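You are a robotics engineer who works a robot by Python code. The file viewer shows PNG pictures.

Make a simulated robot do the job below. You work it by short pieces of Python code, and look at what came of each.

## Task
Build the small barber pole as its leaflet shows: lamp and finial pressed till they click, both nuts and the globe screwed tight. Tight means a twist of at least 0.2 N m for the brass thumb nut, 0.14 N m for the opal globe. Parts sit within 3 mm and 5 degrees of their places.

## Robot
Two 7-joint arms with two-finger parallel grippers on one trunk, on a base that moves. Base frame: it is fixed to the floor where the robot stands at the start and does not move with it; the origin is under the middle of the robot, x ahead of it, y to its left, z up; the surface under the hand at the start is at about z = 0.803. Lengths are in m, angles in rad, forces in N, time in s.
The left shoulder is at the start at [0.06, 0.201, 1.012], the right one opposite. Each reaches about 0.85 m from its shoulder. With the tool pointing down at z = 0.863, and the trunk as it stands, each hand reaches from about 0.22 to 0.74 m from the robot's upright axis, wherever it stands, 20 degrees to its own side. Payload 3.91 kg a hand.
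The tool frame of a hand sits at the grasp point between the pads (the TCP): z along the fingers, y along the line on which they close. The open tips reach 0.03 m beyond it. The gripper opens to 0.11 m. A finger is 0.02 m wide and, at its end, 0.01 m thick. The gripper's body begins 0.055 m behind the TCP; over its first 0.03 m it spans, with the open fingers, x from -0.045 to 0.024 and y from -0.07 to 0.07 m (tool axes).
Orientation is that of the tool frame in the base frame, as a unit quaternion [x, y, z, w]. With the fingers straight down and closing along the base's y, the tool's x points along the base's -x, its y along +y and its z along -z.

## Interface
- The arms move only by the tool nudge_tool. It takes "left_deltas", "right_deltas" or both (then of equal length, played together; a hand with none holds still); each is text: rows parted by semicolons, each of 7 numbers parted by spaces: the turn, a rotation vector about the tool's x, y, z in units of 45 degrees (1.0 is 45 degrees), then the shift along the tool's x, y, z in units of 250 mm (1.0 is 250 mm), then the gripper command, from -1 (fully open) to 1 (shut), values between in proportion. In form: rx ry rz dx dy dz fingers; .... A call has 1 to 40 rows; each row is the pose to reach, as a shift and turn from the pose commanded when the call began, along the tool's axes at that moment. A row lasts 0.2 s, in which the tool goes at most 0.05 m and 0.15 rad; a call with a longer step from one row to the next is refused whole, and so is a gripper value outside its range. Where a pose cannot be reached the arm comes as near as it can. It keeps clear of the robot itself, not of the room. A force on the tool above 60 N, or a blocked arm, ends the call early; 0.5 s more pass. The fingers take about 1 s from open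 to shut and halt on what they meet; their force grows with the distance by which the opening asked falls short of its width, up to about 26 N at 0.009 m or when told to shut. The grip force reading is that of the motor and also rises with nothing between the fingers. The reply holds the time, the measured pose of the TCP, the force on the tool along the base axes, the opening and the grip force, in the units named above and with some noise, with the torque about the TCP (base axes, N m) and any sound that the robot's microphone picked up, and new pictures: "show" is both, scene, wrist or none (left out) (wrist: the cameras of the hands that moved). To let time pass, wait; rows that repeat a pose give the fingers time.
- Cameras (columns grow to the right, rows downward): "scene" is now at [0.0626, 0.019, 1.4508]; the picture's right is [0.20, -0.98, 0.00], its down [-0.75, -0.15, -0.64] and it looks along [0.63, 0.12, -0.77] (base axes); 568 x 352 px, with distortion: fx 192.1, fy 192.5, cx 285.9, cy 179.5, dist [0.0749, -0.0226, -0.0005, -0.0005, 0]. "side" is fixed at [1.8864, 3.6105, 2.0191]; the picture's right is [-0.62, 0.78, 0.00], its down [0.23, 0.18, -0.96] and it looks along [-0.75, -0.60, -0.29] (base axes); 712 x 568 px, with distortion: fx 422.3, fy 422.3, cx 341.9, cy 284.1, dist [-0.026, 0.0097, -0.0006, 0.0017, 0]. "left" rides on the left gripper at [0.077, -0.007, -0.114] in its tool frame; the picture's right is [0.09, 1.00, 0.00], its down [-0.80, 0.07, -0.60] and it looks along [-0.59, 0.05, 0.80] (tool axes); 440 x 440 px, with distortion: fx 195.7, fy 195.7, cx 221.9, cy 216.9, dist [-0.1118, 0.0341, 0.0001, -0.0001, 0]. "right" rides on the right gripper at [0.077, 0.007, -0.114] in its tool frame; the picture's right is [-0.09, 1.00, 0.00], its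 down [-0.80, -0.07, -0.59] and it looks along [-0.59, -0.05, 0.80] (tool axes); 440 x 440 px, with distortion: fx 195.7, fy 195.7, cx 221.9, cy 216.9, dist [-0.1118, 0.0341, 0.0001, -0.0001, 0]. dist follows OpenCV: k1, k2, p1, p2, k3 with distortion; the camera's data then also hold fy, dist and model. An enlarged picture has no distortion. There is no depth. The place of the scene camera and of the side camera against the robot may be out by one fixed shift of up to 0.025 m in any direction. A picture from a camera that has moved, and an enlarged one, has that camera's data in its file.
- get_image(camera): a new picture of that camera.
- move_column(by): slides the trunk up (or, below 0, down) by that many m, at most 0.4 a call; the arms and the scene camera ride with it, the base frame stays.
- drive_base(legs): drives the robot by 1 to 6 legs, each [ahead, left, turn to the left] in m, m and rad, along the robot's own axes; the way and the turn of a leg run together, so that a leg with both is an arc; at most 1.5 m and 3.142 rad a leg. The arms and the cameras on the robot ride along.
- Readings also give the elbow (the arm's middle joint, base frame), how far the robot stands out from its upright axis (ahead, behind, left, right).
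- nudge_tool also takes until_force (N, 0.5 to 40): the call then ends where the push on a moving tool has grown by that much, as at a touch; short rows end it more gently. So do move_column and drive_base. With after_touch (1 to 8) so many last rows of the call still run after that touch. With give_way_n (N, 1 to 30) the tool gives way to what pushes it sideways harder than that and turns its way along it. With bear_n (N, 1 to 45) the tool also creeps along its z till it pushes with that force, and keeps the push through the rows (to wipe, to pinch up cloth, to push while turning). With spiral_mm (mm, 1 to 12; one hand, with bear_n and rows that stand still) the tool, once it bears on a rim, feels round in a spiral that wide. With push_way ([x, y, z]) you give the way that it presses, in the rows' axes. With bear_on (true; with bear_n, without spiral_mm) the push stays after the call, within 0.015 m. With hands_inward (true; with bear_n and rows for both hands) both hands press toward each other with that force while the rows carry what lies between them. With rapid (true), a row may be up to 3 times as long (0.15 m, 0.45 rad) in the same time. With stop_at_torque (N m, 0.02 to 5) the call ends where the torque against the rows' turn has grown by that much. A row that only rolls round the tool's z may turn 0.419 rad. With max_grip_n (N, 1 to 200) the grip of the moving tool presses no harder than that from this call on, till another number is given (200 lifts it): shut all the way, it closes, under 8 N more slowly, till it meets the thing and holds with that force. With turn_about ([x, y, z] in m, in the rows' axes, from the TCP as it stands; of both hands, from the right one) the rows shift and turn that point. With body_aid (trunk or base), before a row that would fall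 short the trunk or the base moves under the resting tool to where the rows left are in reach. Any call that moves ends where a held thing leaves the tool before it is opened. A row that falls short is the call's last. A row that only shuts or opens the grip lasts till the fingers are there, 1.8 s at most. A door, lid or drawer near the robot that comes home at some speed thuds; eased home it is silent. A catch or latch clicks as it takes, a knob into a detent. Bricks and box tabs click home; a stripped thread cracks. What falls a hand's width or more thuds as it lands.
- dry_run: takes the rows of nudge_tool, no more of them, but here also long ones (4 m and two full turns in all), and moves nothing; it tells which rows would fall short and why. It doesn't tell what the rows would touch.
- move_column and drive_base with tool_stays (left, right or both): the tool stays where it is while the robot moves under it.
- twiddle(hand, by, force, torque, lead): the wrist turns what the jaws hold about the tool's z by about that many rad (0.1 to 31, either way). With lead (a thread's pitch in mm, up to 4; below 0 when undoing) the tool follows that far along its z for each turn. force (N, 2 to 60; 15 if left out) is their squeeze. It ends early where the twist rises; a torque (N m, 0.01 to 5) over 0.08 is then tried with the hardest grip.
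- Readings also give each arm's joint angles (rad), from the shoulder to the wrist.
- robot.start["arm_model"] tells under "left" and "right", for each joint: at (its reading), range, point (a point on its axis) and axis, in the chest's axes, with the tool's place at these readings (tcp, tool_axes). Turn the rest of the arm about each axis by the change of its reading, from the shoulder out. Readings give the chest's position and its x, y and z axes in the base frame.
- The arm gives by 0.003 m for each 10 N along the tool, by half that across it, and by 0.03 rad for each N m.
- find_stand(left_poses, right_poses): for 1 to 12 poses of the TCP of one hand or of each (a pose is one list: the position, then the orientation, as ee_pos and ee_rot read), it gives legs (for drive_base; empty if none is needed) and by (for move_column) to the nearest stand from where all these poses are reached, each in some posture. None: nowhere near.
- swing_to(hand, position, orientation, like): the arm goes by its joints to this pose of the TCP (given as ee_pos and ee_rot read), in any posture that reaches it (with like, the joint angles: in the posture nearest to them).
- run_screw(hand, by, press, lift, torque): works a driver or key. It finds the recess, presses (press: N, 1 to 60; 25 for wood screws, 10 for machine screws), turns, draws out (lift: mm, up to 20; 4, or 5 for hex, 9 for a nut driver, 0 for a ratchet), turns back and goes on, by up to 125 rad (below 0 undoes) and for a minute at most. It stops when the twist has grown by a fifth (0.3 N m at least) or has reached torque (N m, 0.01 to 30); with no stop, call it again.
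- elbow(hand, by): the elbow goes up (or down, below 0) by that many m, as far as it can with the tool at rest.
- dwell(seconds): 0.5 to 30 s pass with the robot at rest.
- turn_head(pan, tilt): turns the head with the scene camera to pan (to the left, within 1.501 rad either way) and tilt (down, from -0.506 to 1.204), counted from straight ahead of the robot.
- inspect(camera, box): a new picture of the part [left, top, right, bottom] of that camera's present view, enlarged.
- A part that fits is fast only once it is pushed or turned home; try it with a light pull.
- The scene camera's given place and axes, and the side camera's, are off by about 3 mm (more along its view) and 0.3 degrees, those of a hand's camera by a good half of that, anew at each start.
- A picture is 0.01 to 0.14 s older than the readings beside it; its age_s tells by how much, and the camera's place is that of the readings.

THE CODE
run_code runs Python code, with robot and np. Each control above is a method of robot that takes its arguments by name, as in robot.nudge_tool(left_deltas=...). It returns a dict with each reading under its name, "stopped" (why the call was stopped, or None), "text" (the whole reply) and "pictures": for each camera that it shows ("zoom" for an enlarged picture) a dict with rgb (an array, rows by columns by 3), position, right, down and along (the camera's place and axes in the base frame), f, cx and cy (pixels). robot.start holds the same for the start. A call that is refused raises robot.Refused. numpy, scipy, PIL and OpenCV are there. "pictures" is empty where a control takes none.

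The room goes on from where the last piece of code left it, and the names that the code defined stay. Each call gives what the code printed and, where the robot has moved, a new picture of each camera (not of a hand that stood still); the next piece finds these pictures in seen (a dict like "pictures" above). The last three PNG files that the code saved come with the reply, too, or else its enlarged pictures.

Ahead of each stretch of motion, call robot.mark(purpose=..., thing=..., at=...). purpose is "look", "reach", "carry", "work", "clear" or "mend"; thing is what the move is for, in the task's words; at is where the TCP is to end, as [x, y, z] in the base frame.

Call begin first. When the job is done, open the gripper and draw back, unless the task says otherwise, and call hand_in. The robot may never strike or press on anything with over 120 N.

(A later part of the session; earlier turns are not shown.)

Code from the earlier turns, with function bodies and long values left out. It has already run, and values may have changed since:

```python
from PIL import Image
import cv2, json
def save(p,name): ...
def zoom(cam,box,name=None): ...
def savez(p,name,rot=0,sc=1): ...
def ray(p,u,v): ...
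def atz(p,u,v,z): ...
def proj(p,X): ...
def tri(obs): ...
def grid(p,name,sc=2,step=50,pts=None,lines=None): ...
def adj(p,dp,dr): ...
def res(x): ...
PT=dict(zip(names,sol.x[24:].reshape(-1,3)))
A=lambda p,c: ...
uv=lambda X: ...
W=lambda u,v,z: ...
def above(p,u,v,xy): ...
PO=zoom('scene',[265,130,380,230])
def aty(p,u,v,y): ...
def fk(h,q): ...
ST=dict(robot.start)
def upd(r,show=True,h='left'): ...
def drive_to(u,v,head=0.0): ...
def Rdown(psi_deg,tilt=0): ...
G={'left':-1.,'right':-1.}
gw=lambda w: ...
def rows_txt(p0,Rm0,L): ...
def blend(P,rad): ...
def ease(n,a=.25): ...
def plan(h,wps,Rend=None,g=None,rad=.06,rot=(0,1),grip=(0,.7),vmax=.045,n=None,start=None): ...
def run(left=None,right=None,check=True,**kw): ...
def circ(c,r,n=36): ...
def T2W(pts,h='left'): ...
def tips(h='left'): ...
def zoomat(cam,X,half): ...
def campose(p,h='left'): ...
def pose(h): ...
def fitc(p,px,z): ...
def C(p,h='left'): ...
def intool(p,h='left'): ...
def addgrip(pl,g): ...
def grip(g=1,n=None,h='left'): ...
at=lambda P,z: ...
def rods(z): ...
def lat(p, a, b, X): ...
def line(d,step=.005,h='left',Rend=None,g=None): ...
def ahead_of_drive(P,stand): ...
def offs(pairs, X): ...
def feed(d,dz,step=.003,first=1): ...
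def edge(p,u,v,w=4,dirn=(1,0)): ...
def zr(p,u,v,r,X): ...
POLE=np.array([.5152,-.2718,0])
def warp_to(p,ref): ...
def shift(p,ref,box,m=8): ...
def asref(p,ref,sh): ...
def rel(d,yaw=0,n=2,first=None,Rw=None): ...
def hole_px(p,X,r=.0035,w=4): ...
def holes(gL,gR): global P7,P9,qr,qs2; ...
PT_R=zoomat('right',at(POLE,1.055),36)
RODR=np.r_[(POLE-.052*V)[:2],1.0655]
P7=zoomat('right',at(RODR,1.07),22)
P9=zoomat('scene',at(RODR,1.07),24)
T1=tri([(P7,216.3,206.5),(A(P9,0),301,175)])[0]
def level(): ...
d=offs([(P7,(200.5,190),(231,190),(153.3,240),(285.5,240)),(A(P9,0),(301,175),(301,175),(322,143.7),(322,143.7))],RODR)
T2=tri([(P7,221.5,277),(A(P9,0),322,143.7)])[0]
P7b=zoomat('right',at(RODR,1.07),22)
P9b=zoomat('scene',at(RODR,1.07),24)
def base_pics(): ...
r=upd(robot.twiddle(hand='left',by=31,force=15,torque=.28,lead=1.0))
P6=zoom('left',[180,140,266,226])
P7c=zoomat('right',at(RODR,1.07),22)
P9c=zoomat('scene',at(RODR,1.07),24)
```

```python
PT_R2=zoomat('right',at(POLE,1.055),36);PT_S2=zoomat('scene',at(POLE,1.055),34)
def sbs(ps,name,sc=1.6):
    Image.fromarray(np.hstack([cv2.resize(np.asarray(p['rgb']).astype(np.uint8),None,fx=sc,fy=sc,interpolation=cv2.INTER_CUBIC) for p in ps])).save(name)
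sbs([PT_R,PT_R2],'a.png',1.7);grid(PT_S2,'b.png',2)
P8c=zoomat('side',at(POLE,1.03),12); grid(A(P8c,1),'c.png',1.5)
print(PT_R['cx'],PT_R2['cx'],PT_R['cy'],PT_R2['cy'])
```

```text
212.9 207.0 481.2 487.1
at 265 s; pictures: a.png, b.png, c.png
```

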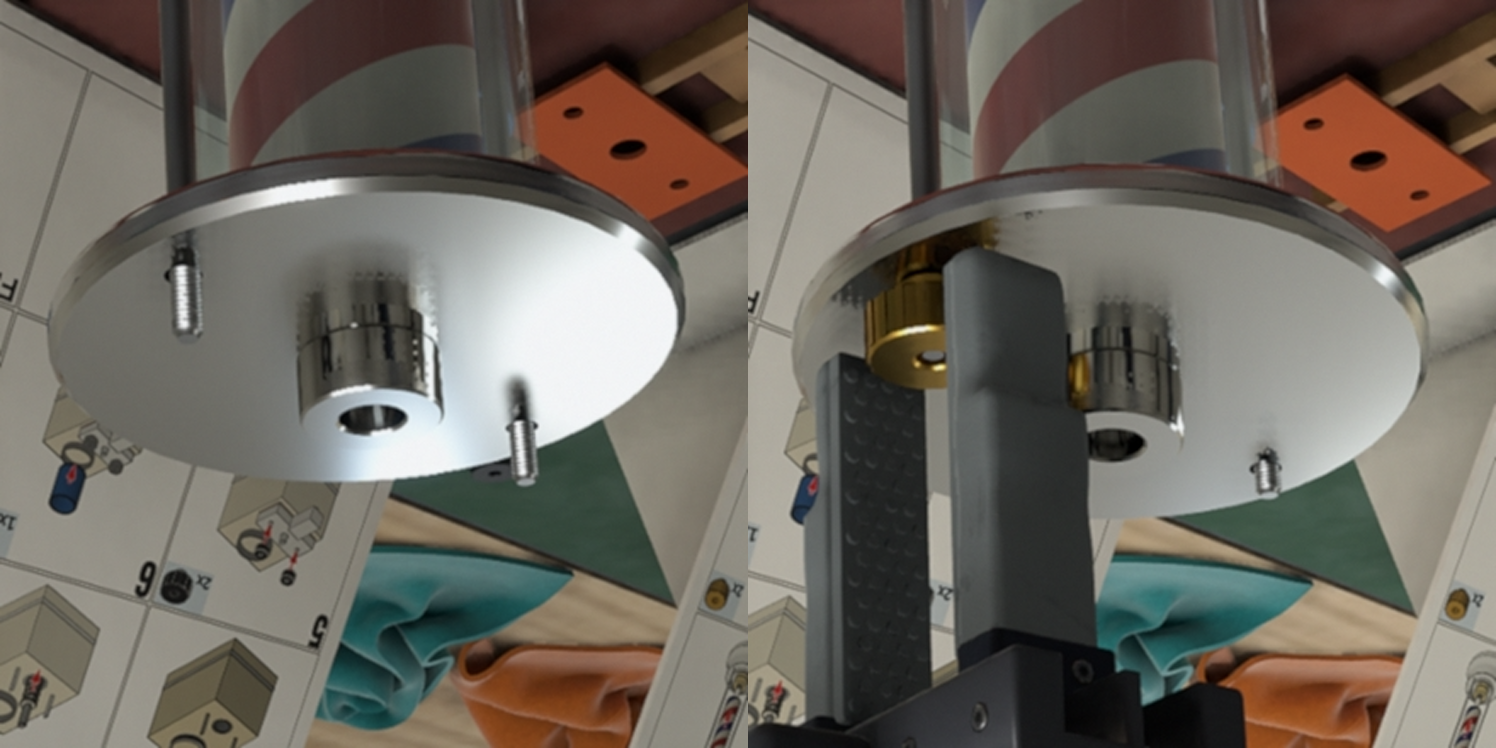

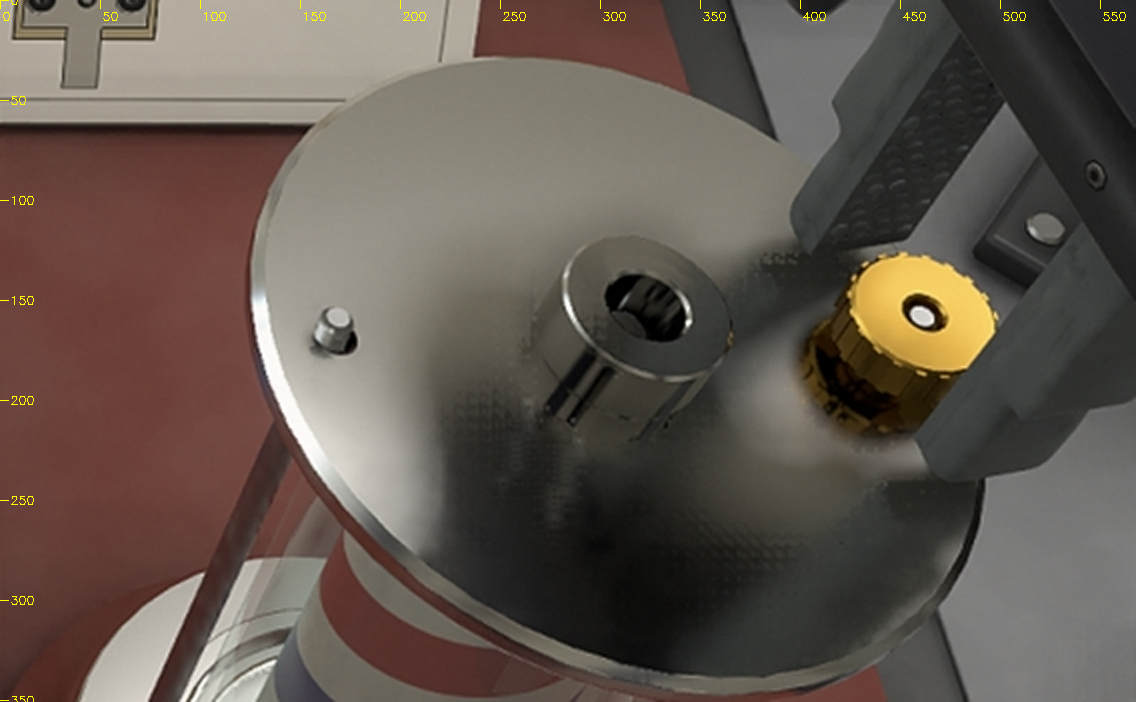

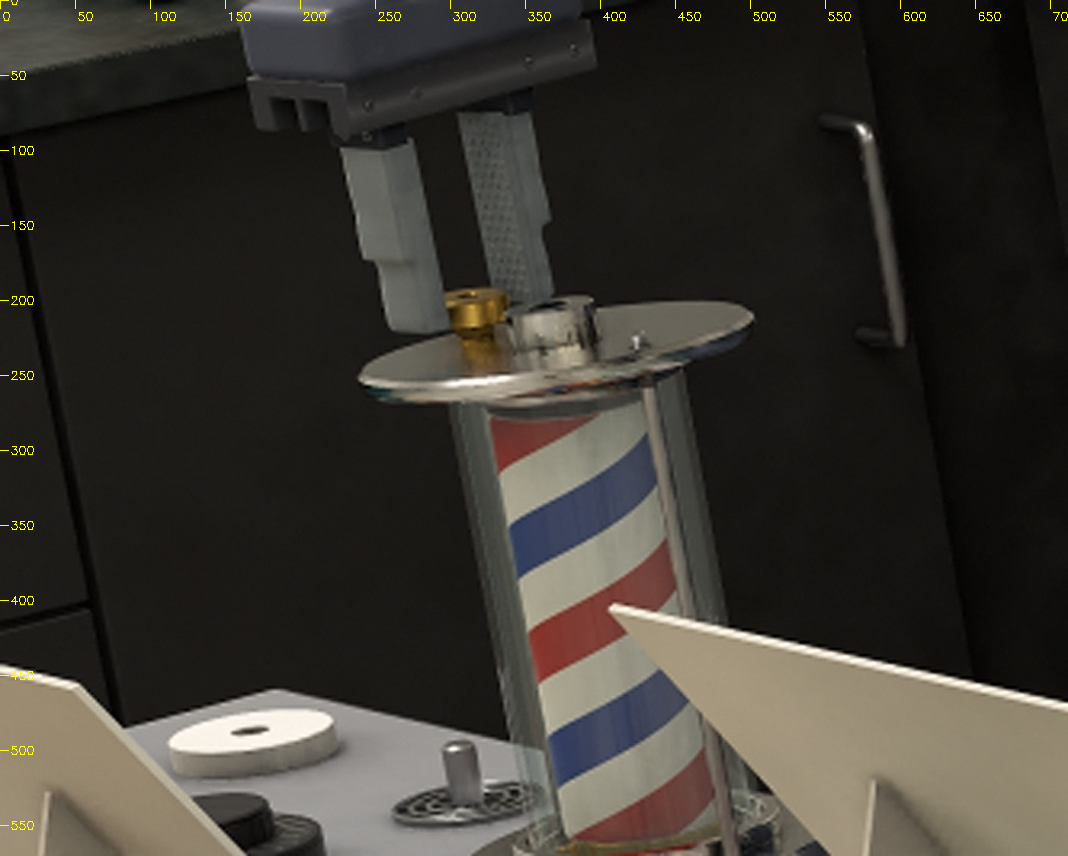

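```python
robot.mark(purpose='mend',thing='brass thumb nut',at=at(RODR,1.087))
print(level())
r=run(rel([0,0,-.001],0,1,Rw=level()))
r=upd(robot.twiddle(hand='left',by=-5.2,force=20,torque=.5,lead=-1.0));print(r['text'][-200:])
print(pose('left'))
PT_R3=zoomat('right',at(POLE,1.055),36);PT_S3=zoomat('scene',at(POLE,1.055),34)
sbs([PT_R,PT_R3],'a.png',1.7);grid(PT_S3,'b.png',2)
P6=zoom('left',[180,140,266,226]); grid(intool(P6),'c.png',2)
```

```text
[-0.0171 -0.0063 -0.    ]
t 265.7 stop None uvz [ 0.4573 -0.4156  1.0879] F [0.3, 1.1, 1.9] T [-0.01, 0.01, 0.0] w 0.0226 gf 17.7 chest z 1.1372 {"left joints allow a turn about the tool's z of": [3.142, -3.665]}
t 279.3 stop None uvz [ 0.4569 -0.4165  1.0889] F [-0.9, 0.0, -1.0] T [0.01, 0.0, 0.01] w 0.0353 gf 0.0 chest z 1.1372 {'left_mean force': [-0.1, 0.53, -1.77], 'right_mean force': [0.14, 0.18, 0.02], 'fingers rolled': -5.201, 'strokes': 3}
.295, 0.551]
chest position: [0.1057, -0.1192, 1.1372]
chest axes: [[1.0, -0.006, -0.001], [0.006, 1.0, 0.0018], [0.001, -0.0018, 1.0]]
head pan, tilt: [0.197, 0.874]
fingers rolled: -5.201
strokes: 3
(array([ 0.5242, -0.3244,  1.0894]), array([[-0.6453, -0.7639, -0.0076],
       [-0.7639,  0.6453, -0.0031],
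       [ 0.0073,  0.0038, -1.    ]]))
at 279 s; pictures: scene, left, side, a.png, b.png, c.png
```

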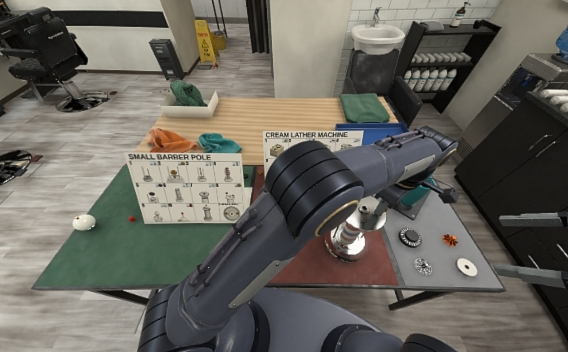

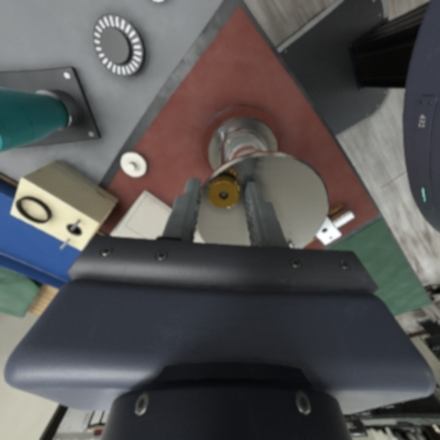

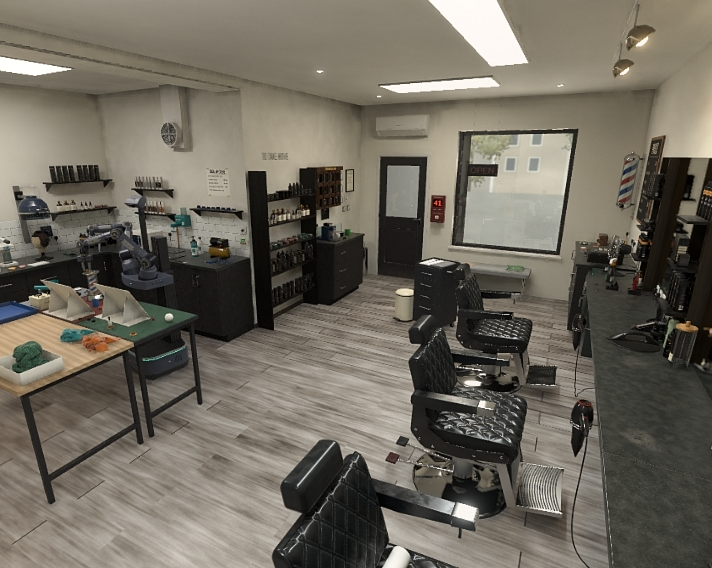

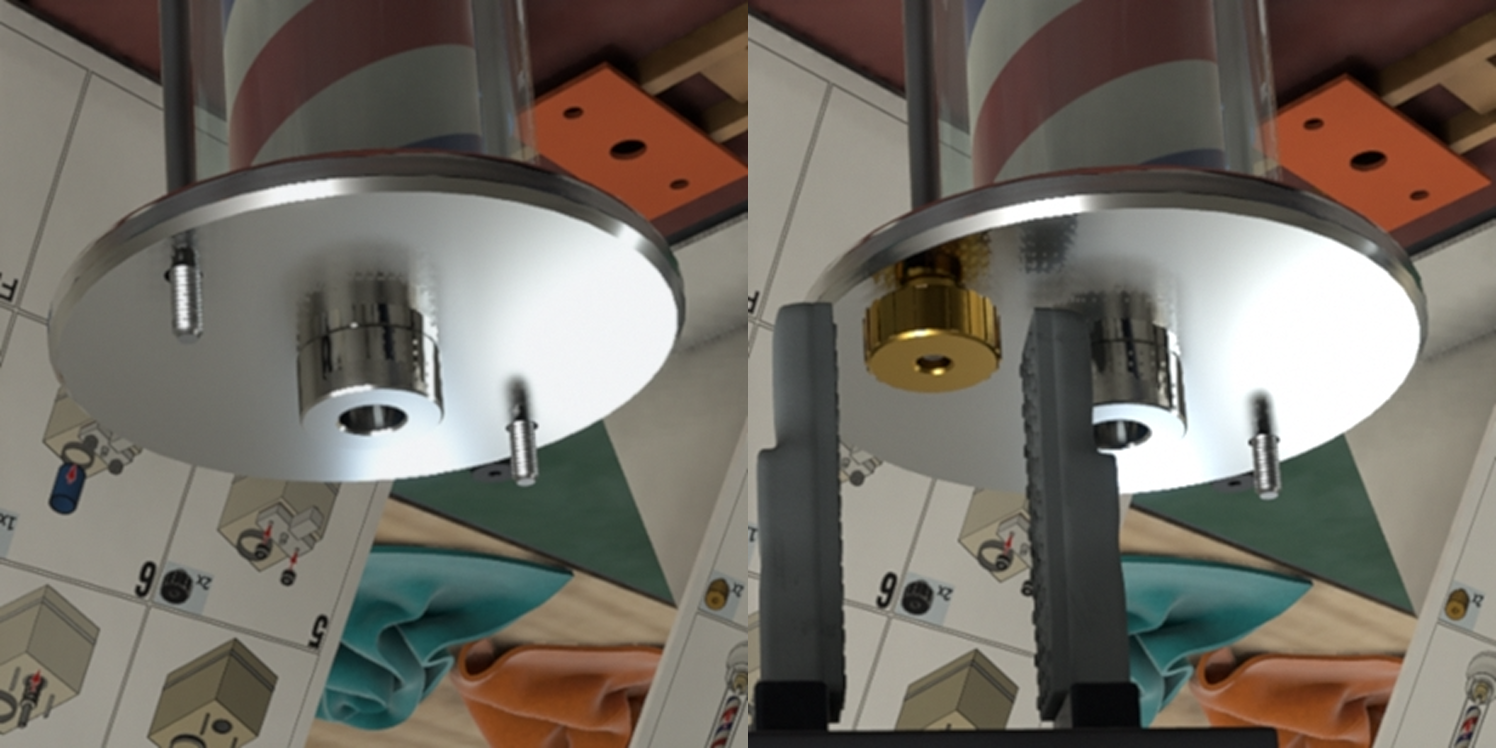

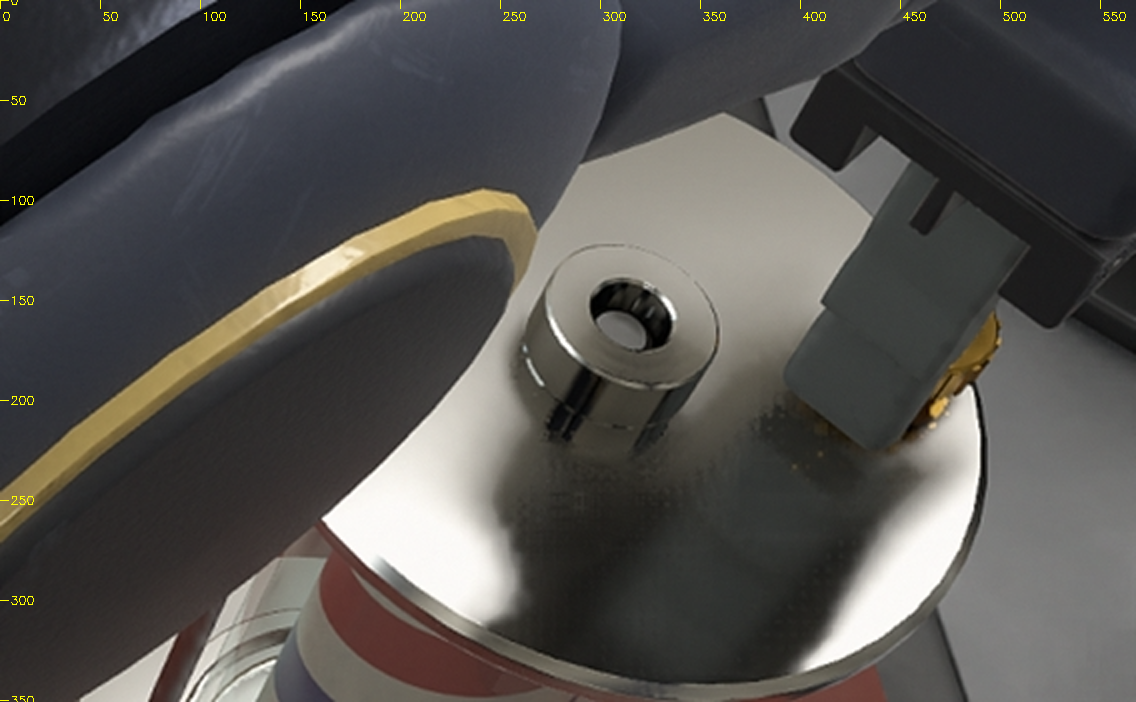

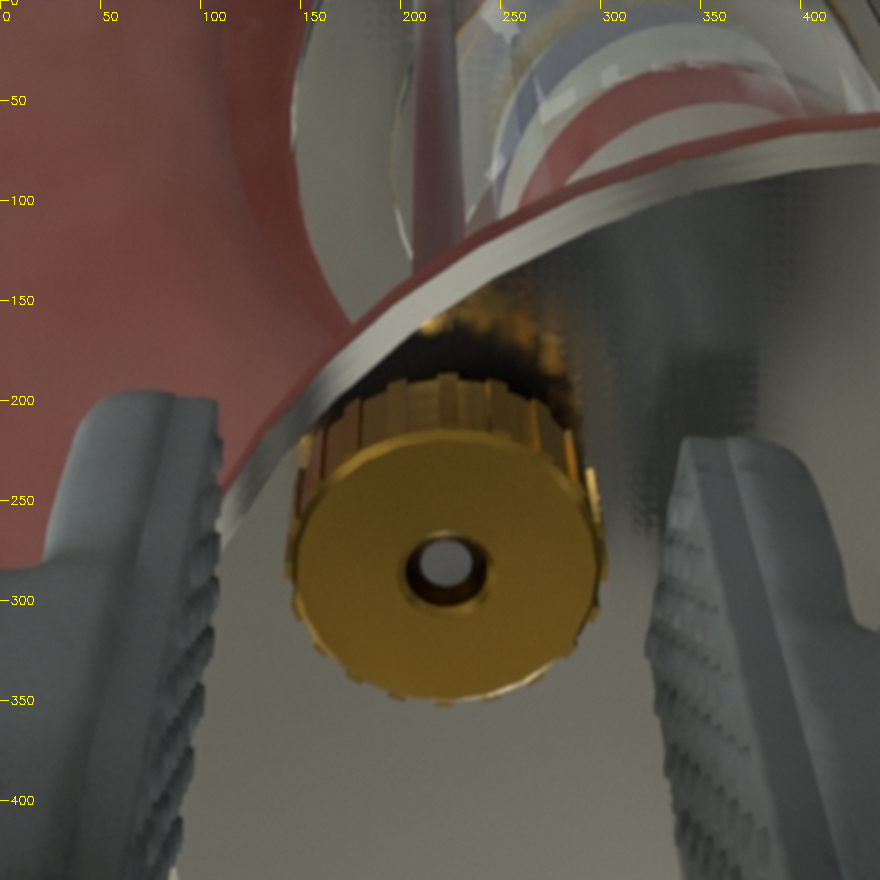

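```python
G['left']=gw(.036)
PW1=zoomat('right',W(.42,-.05,.84),30);grid(PW1,'a.png',2)
PW2=zoomat('side',W(.42,-.05,.86),20);grid(PW2,'b.png',1.3)
def armpts(h='left'):
    cp=np.array(ST['chest position']);ax=np.array(ST['chest axes']).T
    t,Rm,pts=fk(h,ST[h+'_joint angles']);return pts@ax.T+cp
print([uv(x) for x in armpts()[[1,3,5]]],ST['left_joint angles'])
```

```text
[array([0.1781, 0.0492, 1.1379]), array([ 0.2923, -0.1623,  1.3756]), array([ 0.4579, -0.4144,  1.2957])] [-1.033, 1.077, -0.344, 1.042, 0.079, 1.312, 1.67]
at 279 s; pictures: a.png, b.png
```

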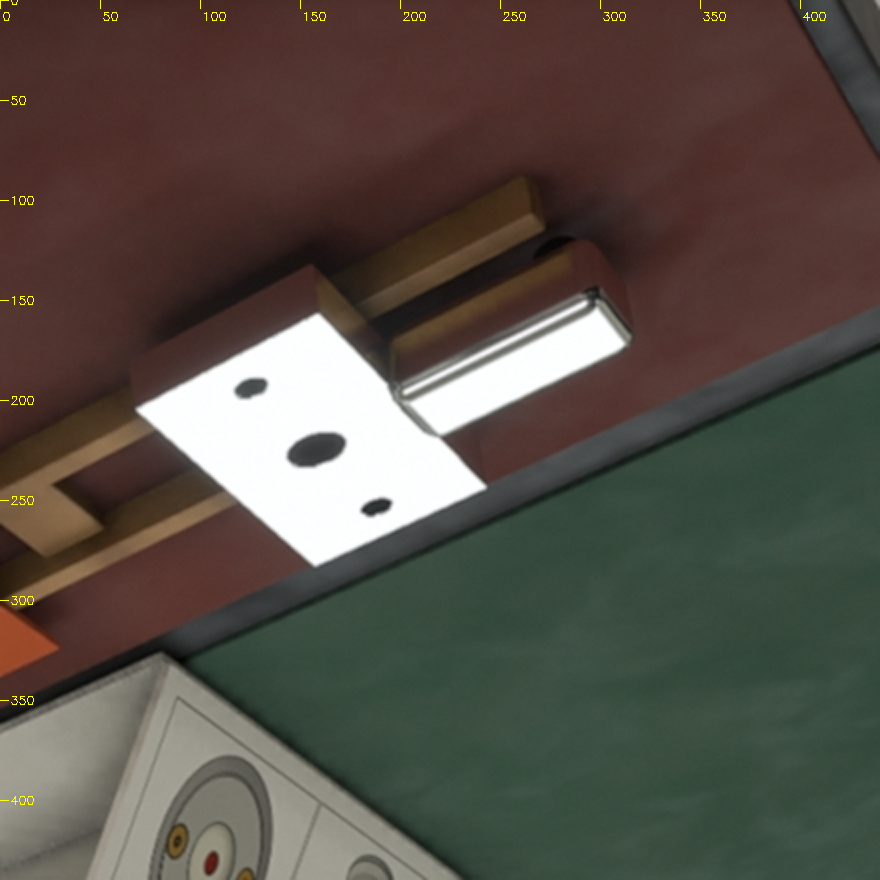

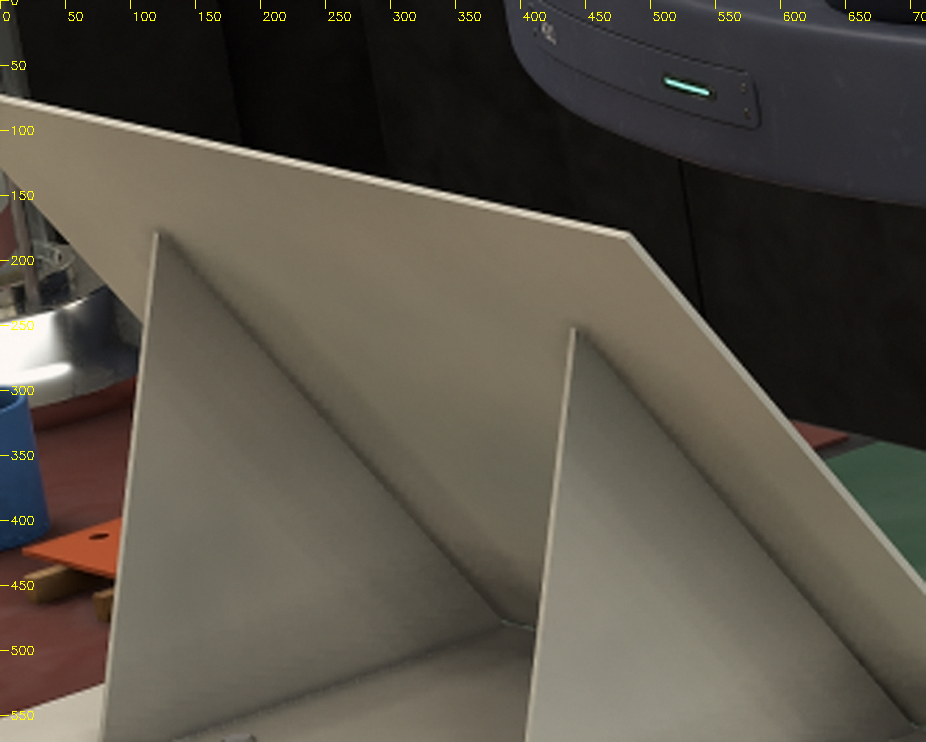

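```python
X=tri([(PW1,158,224),(A(PO,0),225,272)])[0];print('steel top',uv(X));assert X[2]<.855
NUT2=PT['nut2'].copy();STAND_N=(.22,-.14)
RN2=Rdown(-79.3,5);print('tool z in table axes',uv(RN2[:,2]),'x',uv(RN2[:,0]))
robot.mark(purpose='reach',thing='second brass thumb nut',at=at(NUT2,.838))
p0,Rm0=pose('left');pre=ahead_of_drive(W(.8186,.05,0),STAND_N)
r=run(plan('left',[at(p0,1.165),at(pre,1.14)],RN2,g=gw(.046),rad=.045,rot=(.1,1),grip=(.2,.8),vmax=.04))
drive_to(*STAND_N)
print([uv(x) for x in armpts()[[1,3,5]]],ST['left_joint angles'])
PNa=zoomat('left',NUT2,75);grid(C(PNa),'a.png',2,pts=np.r_[circ(NUT2,.0125,12),[W(.8247,-.029,1.0684),W(.675,-.029,.808),W(.867,-.0283,.806)]])
P5=zoomat('side',W(.65,0,1.08),62); grid(A(P5,1),'b.png',1.5)
```

```text
steel top [ 0.4442 -0.0583  0.8283]
tool z in table axes [ 0.0001 -0.0872 -0.9962] x [-0.0007  0.9962 -0.0872]
t 285.0 stop None uvz [0.681  0.0555 1.1381] F [0.2, 0.2, 0.0] T [-0.03, 0.02, 0.03] w 0.0456 gf 0.0 chest z 1.1375 {"left joints allow a turn about the tool's z of": [1.745, -5.061]}
t 286.7 stop None uvz [0.8218 0.0485 1.1378] F [-0.6, -0.2, -0.6] T [-0.01, 0.04, -0.01] w 0.0456 gf 0.0 chest z 1.1365 {}
base [0.2433, -0.0962, -0.003] chest uv [ 0.2219 -0.1409  1.1365] [1.0, -0.0059, -0.0019]
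[array([0.3181, 0.045 , 1.1369]), array([0.5182, 0.1165, 1.3997]), array([0.821 , 0.067 , 1.3426])] [0.065, 0.572, -0.028, 1.161, -0.251, 1.374, -1.422]
at 287 s; pictures: scene, right, left, side, a.png, b.png
```

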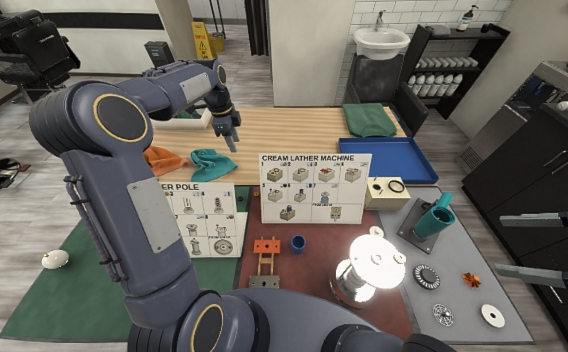

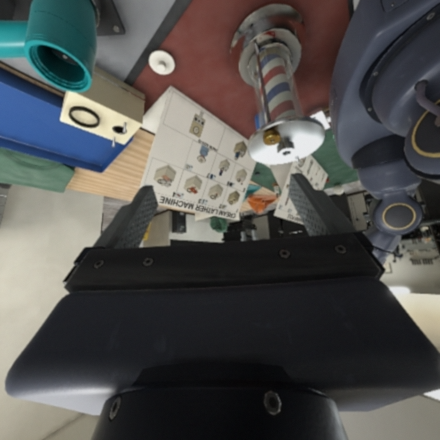

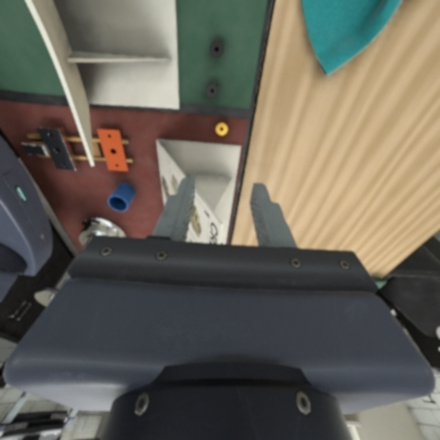

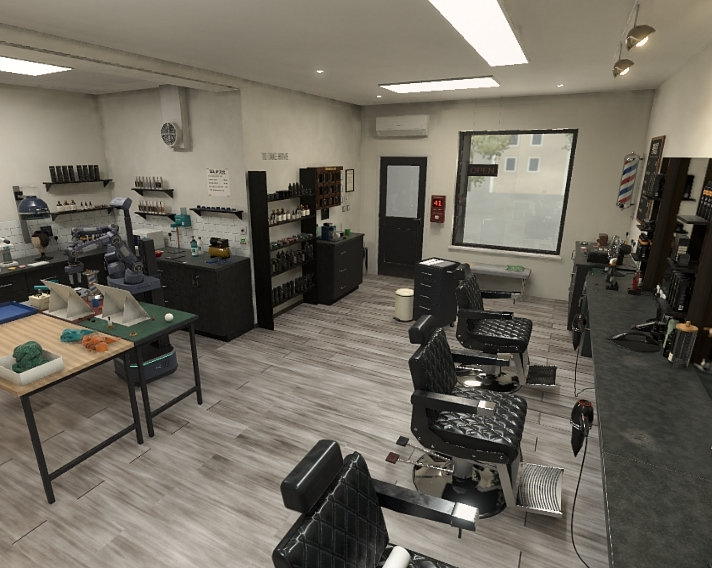

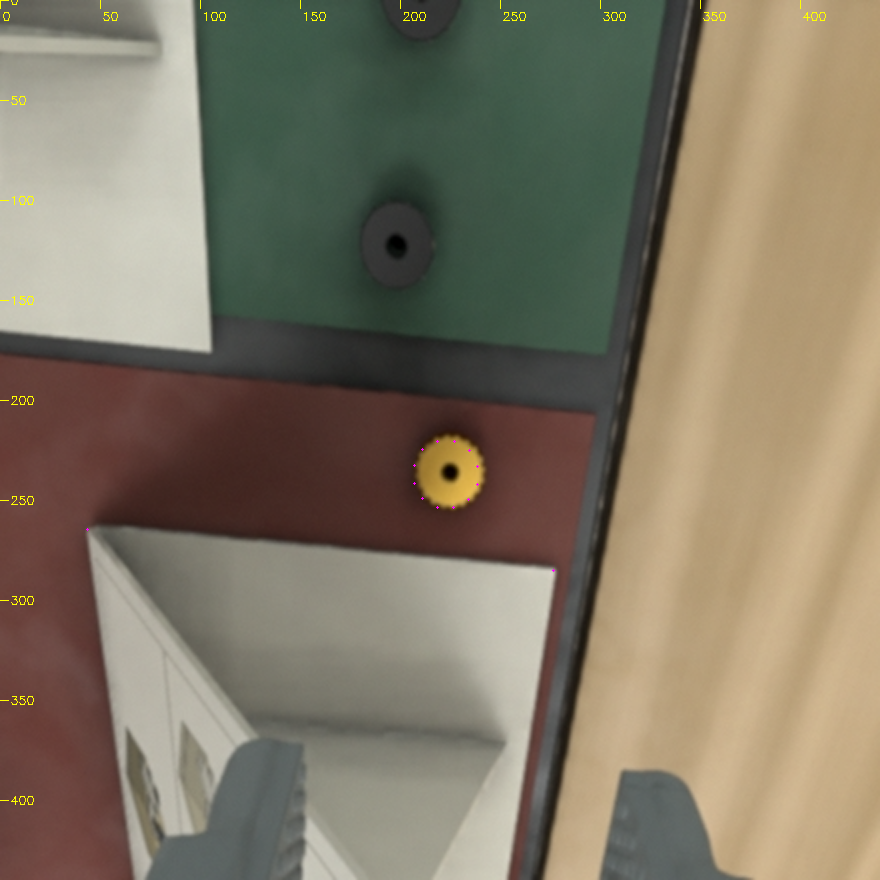

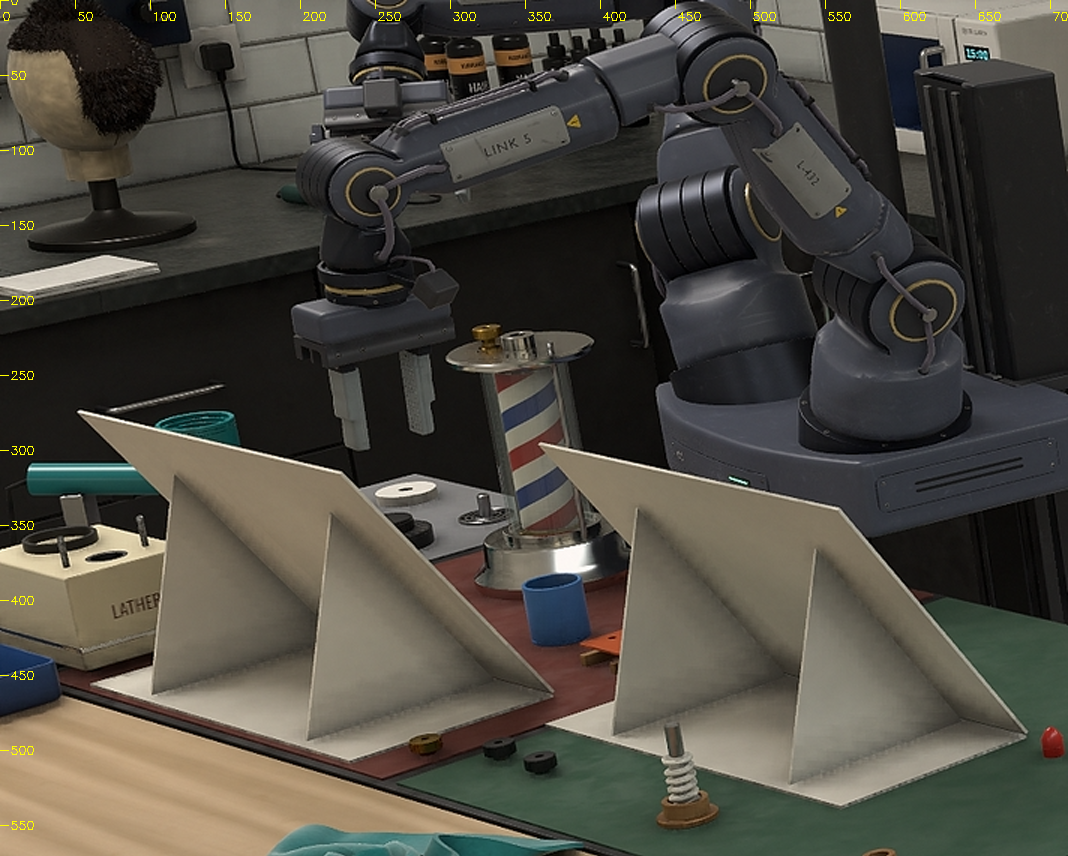

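```python
NUT2=atz(C(PNa),225,235.5,.817);print(uv(NUT2))
r=run(plan('left',[W(.8195,.043,1.0),W(.8195,.04,.92),W(.8195,.028,.878)],RN2,vmax=.032,rad=.03))
ap=armpts();print([uv(x) for x in ap[[1,3,5]]],ST['left_joint angles'])
def segd(X,a,b):
    t=np.clip((X-a)@(b-a)/((b-a)@(b-a)),0,1);return np.linalg.norm(X-a-t*(b-a))
print('forearm axis to leaflet edge',min(segd(W(.685,v,1.068),ap[3],ap[5]) for v in np.arange(.04,.46,.01)))
p0,Rm0=pose('left')
P4=zoomat('left',NUT2,48);grid(C(P4),'a.png',2,pts=circ(NUT2,.0125,12))
P5=zoomat('side',W(.78,0,.98),45); grid(A(P5,1),'b.png',1.5)
P9=zoomat('scene',W(.80,0,1.0),55); grid(A(P9,0),'c.png',2,pts=[W(.8247,v,1.0684) for v in np.arange(-.029,.03,.01)])
```

```text
[0.8205 0.01   0.817 ]
t 289.2 stop None uvz [0.8183 0.028  0.8784] F [-0.4, 0.3, 0.0] T [0.0, -0.01, 0.01] w 0.0456 gf 0.2 chest z 1.1367 {"left joints allow a turn about the tool's z of": [1.92, -5.236]}
[array([0.3174, 0.0457, 1.1371]), array([0.6049, 0.1059, 1.3045]), array([0.8179, 0.0466, 1.0844])] [0.182, 0.951, -0.058, 1.372, -0.302, 0.766, -1.381]
forearm axis to leaflet edge 0.10692141433839236
at 289 s; pictures: scene, left, side, a.png, b.png, c.png
```

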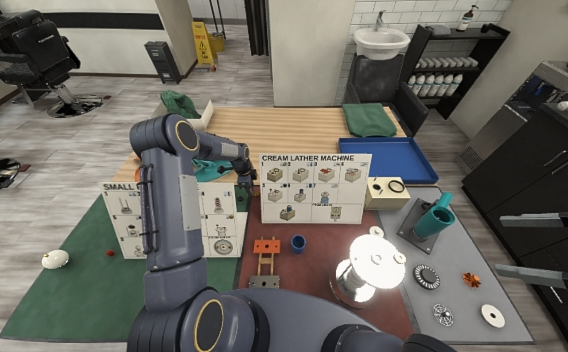

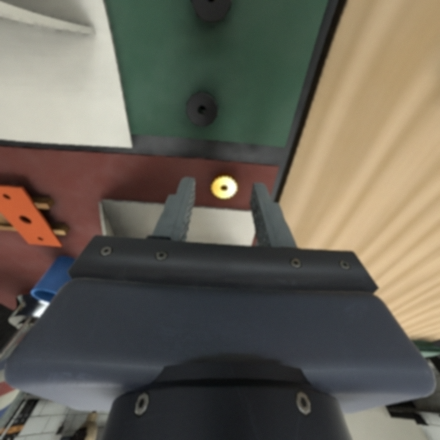

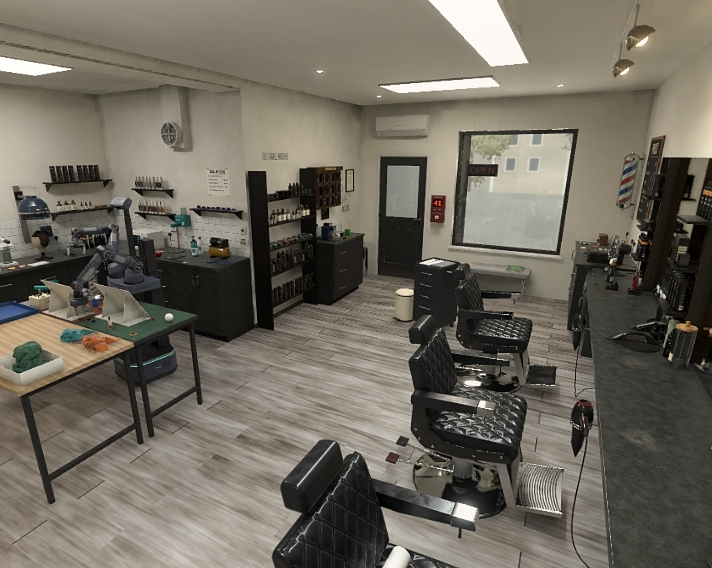

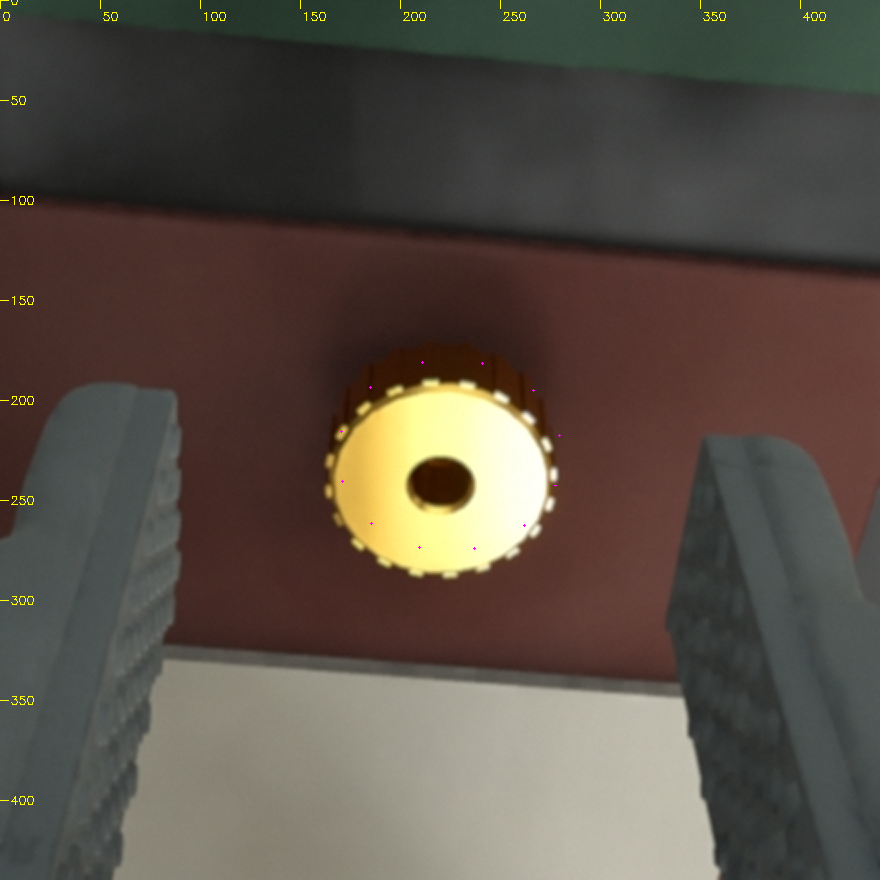

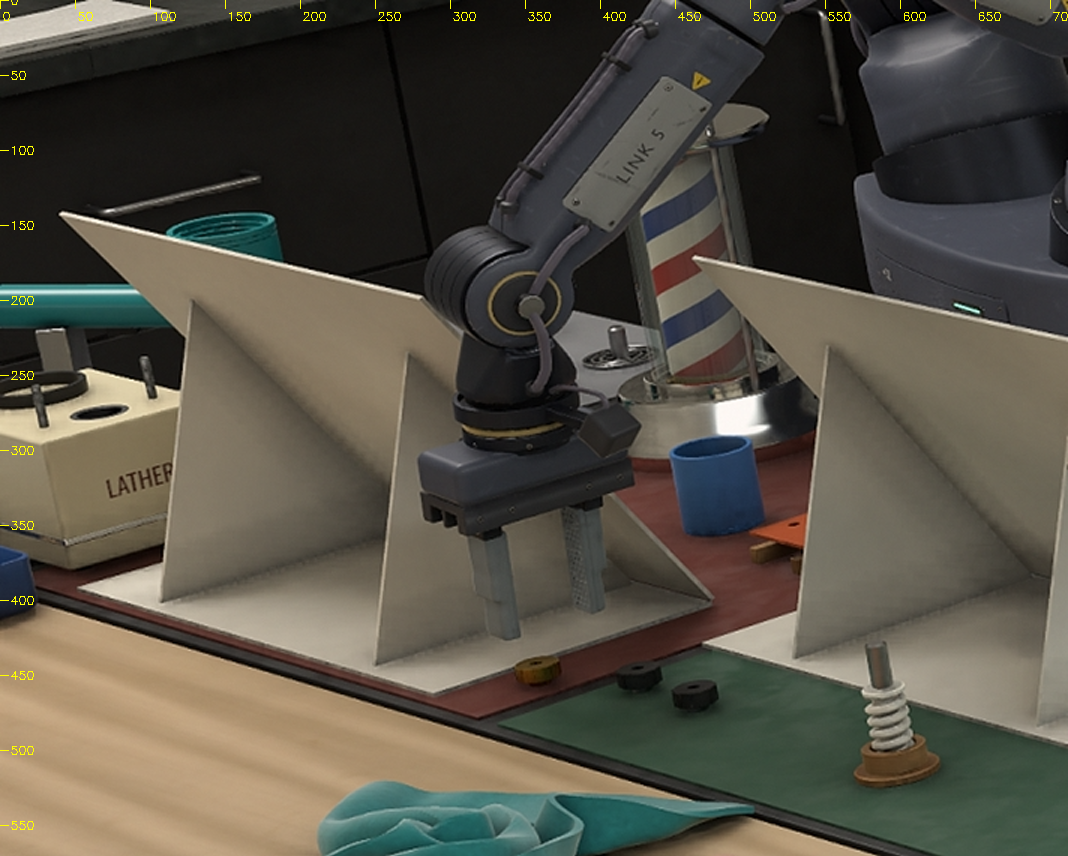

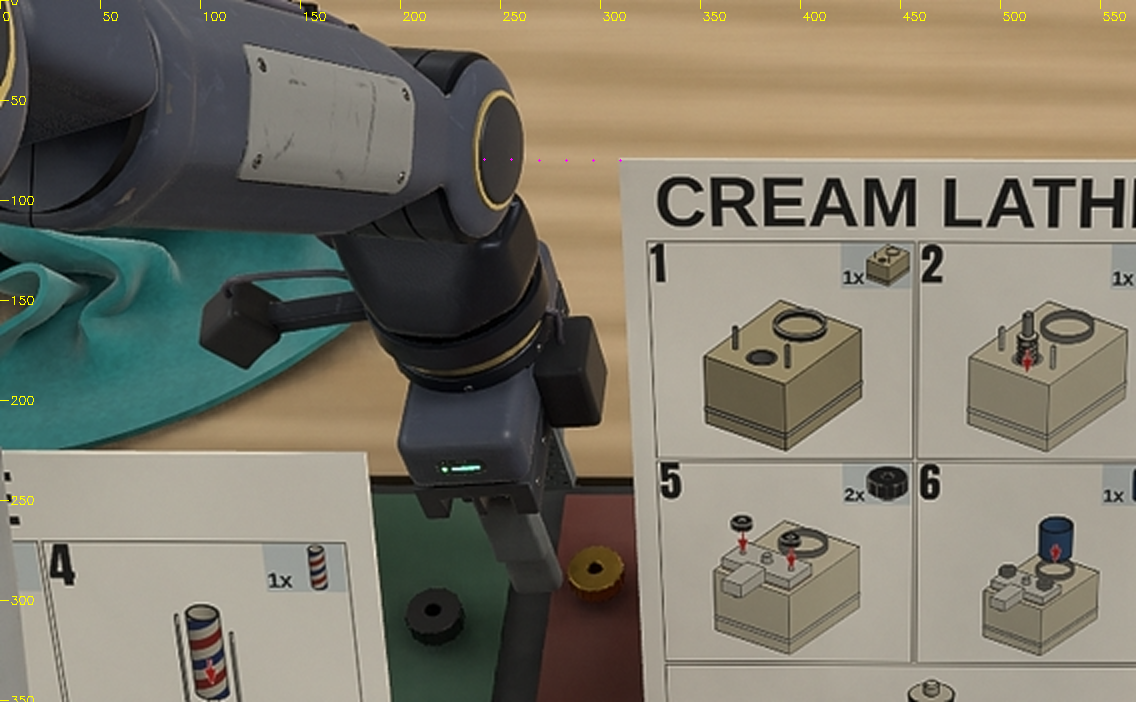

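```python
NUT2=atz(C(P4),220.3,242.5,.8175);print(uv(NUT2),tri([(C(P4),220.3,242.5),(A(P9,0),297.5,284)]))
tgt=NUT2-[0,0,.005]-RN2@[0,0,.026];print(uv(tgt))
r=run(plan('left',[tgt-RN2@[0,0,.018],tgt],vmax=.012,rad=.012))
p0,Rm0=pose('left');print(uv(p0))
P4=zoom('left',[180,140,266,226]); grid(intool(P4),'a.png',2,pts=np.r_[circ([0,0,.021],.0125,24),[[0,0,.021]]])
P5=zoomat('side',NUT2+[0,0,.04],20); grid(A(P5,1),'b.png',1.5)
P9=zoomat('scene',W(.80,0,.95),47); grid(A(P9,0),'c.png',2)
```

```text
[0.8199 0.0066 0.8175] (array([0.8035, 0.1601, 0.8198]), array([0.0007, 0.0007]))
[0.8199 0.0089 0.8384]
t 290.8 stop None uvz [0.8218 0.0124 0.8401] F [-0.5, 0.3, -0.5] T [0.02, 0.0, -0.01] w 0.0456 gf 0.1 chest z 1.1367 {"left joints allow a turn about the tool's z of": [2.094, -5.236]}
[0.8206 0.0108 0.8396]
at 291 s; pictures: scene, left, side, a.png, b.png, c.png
```

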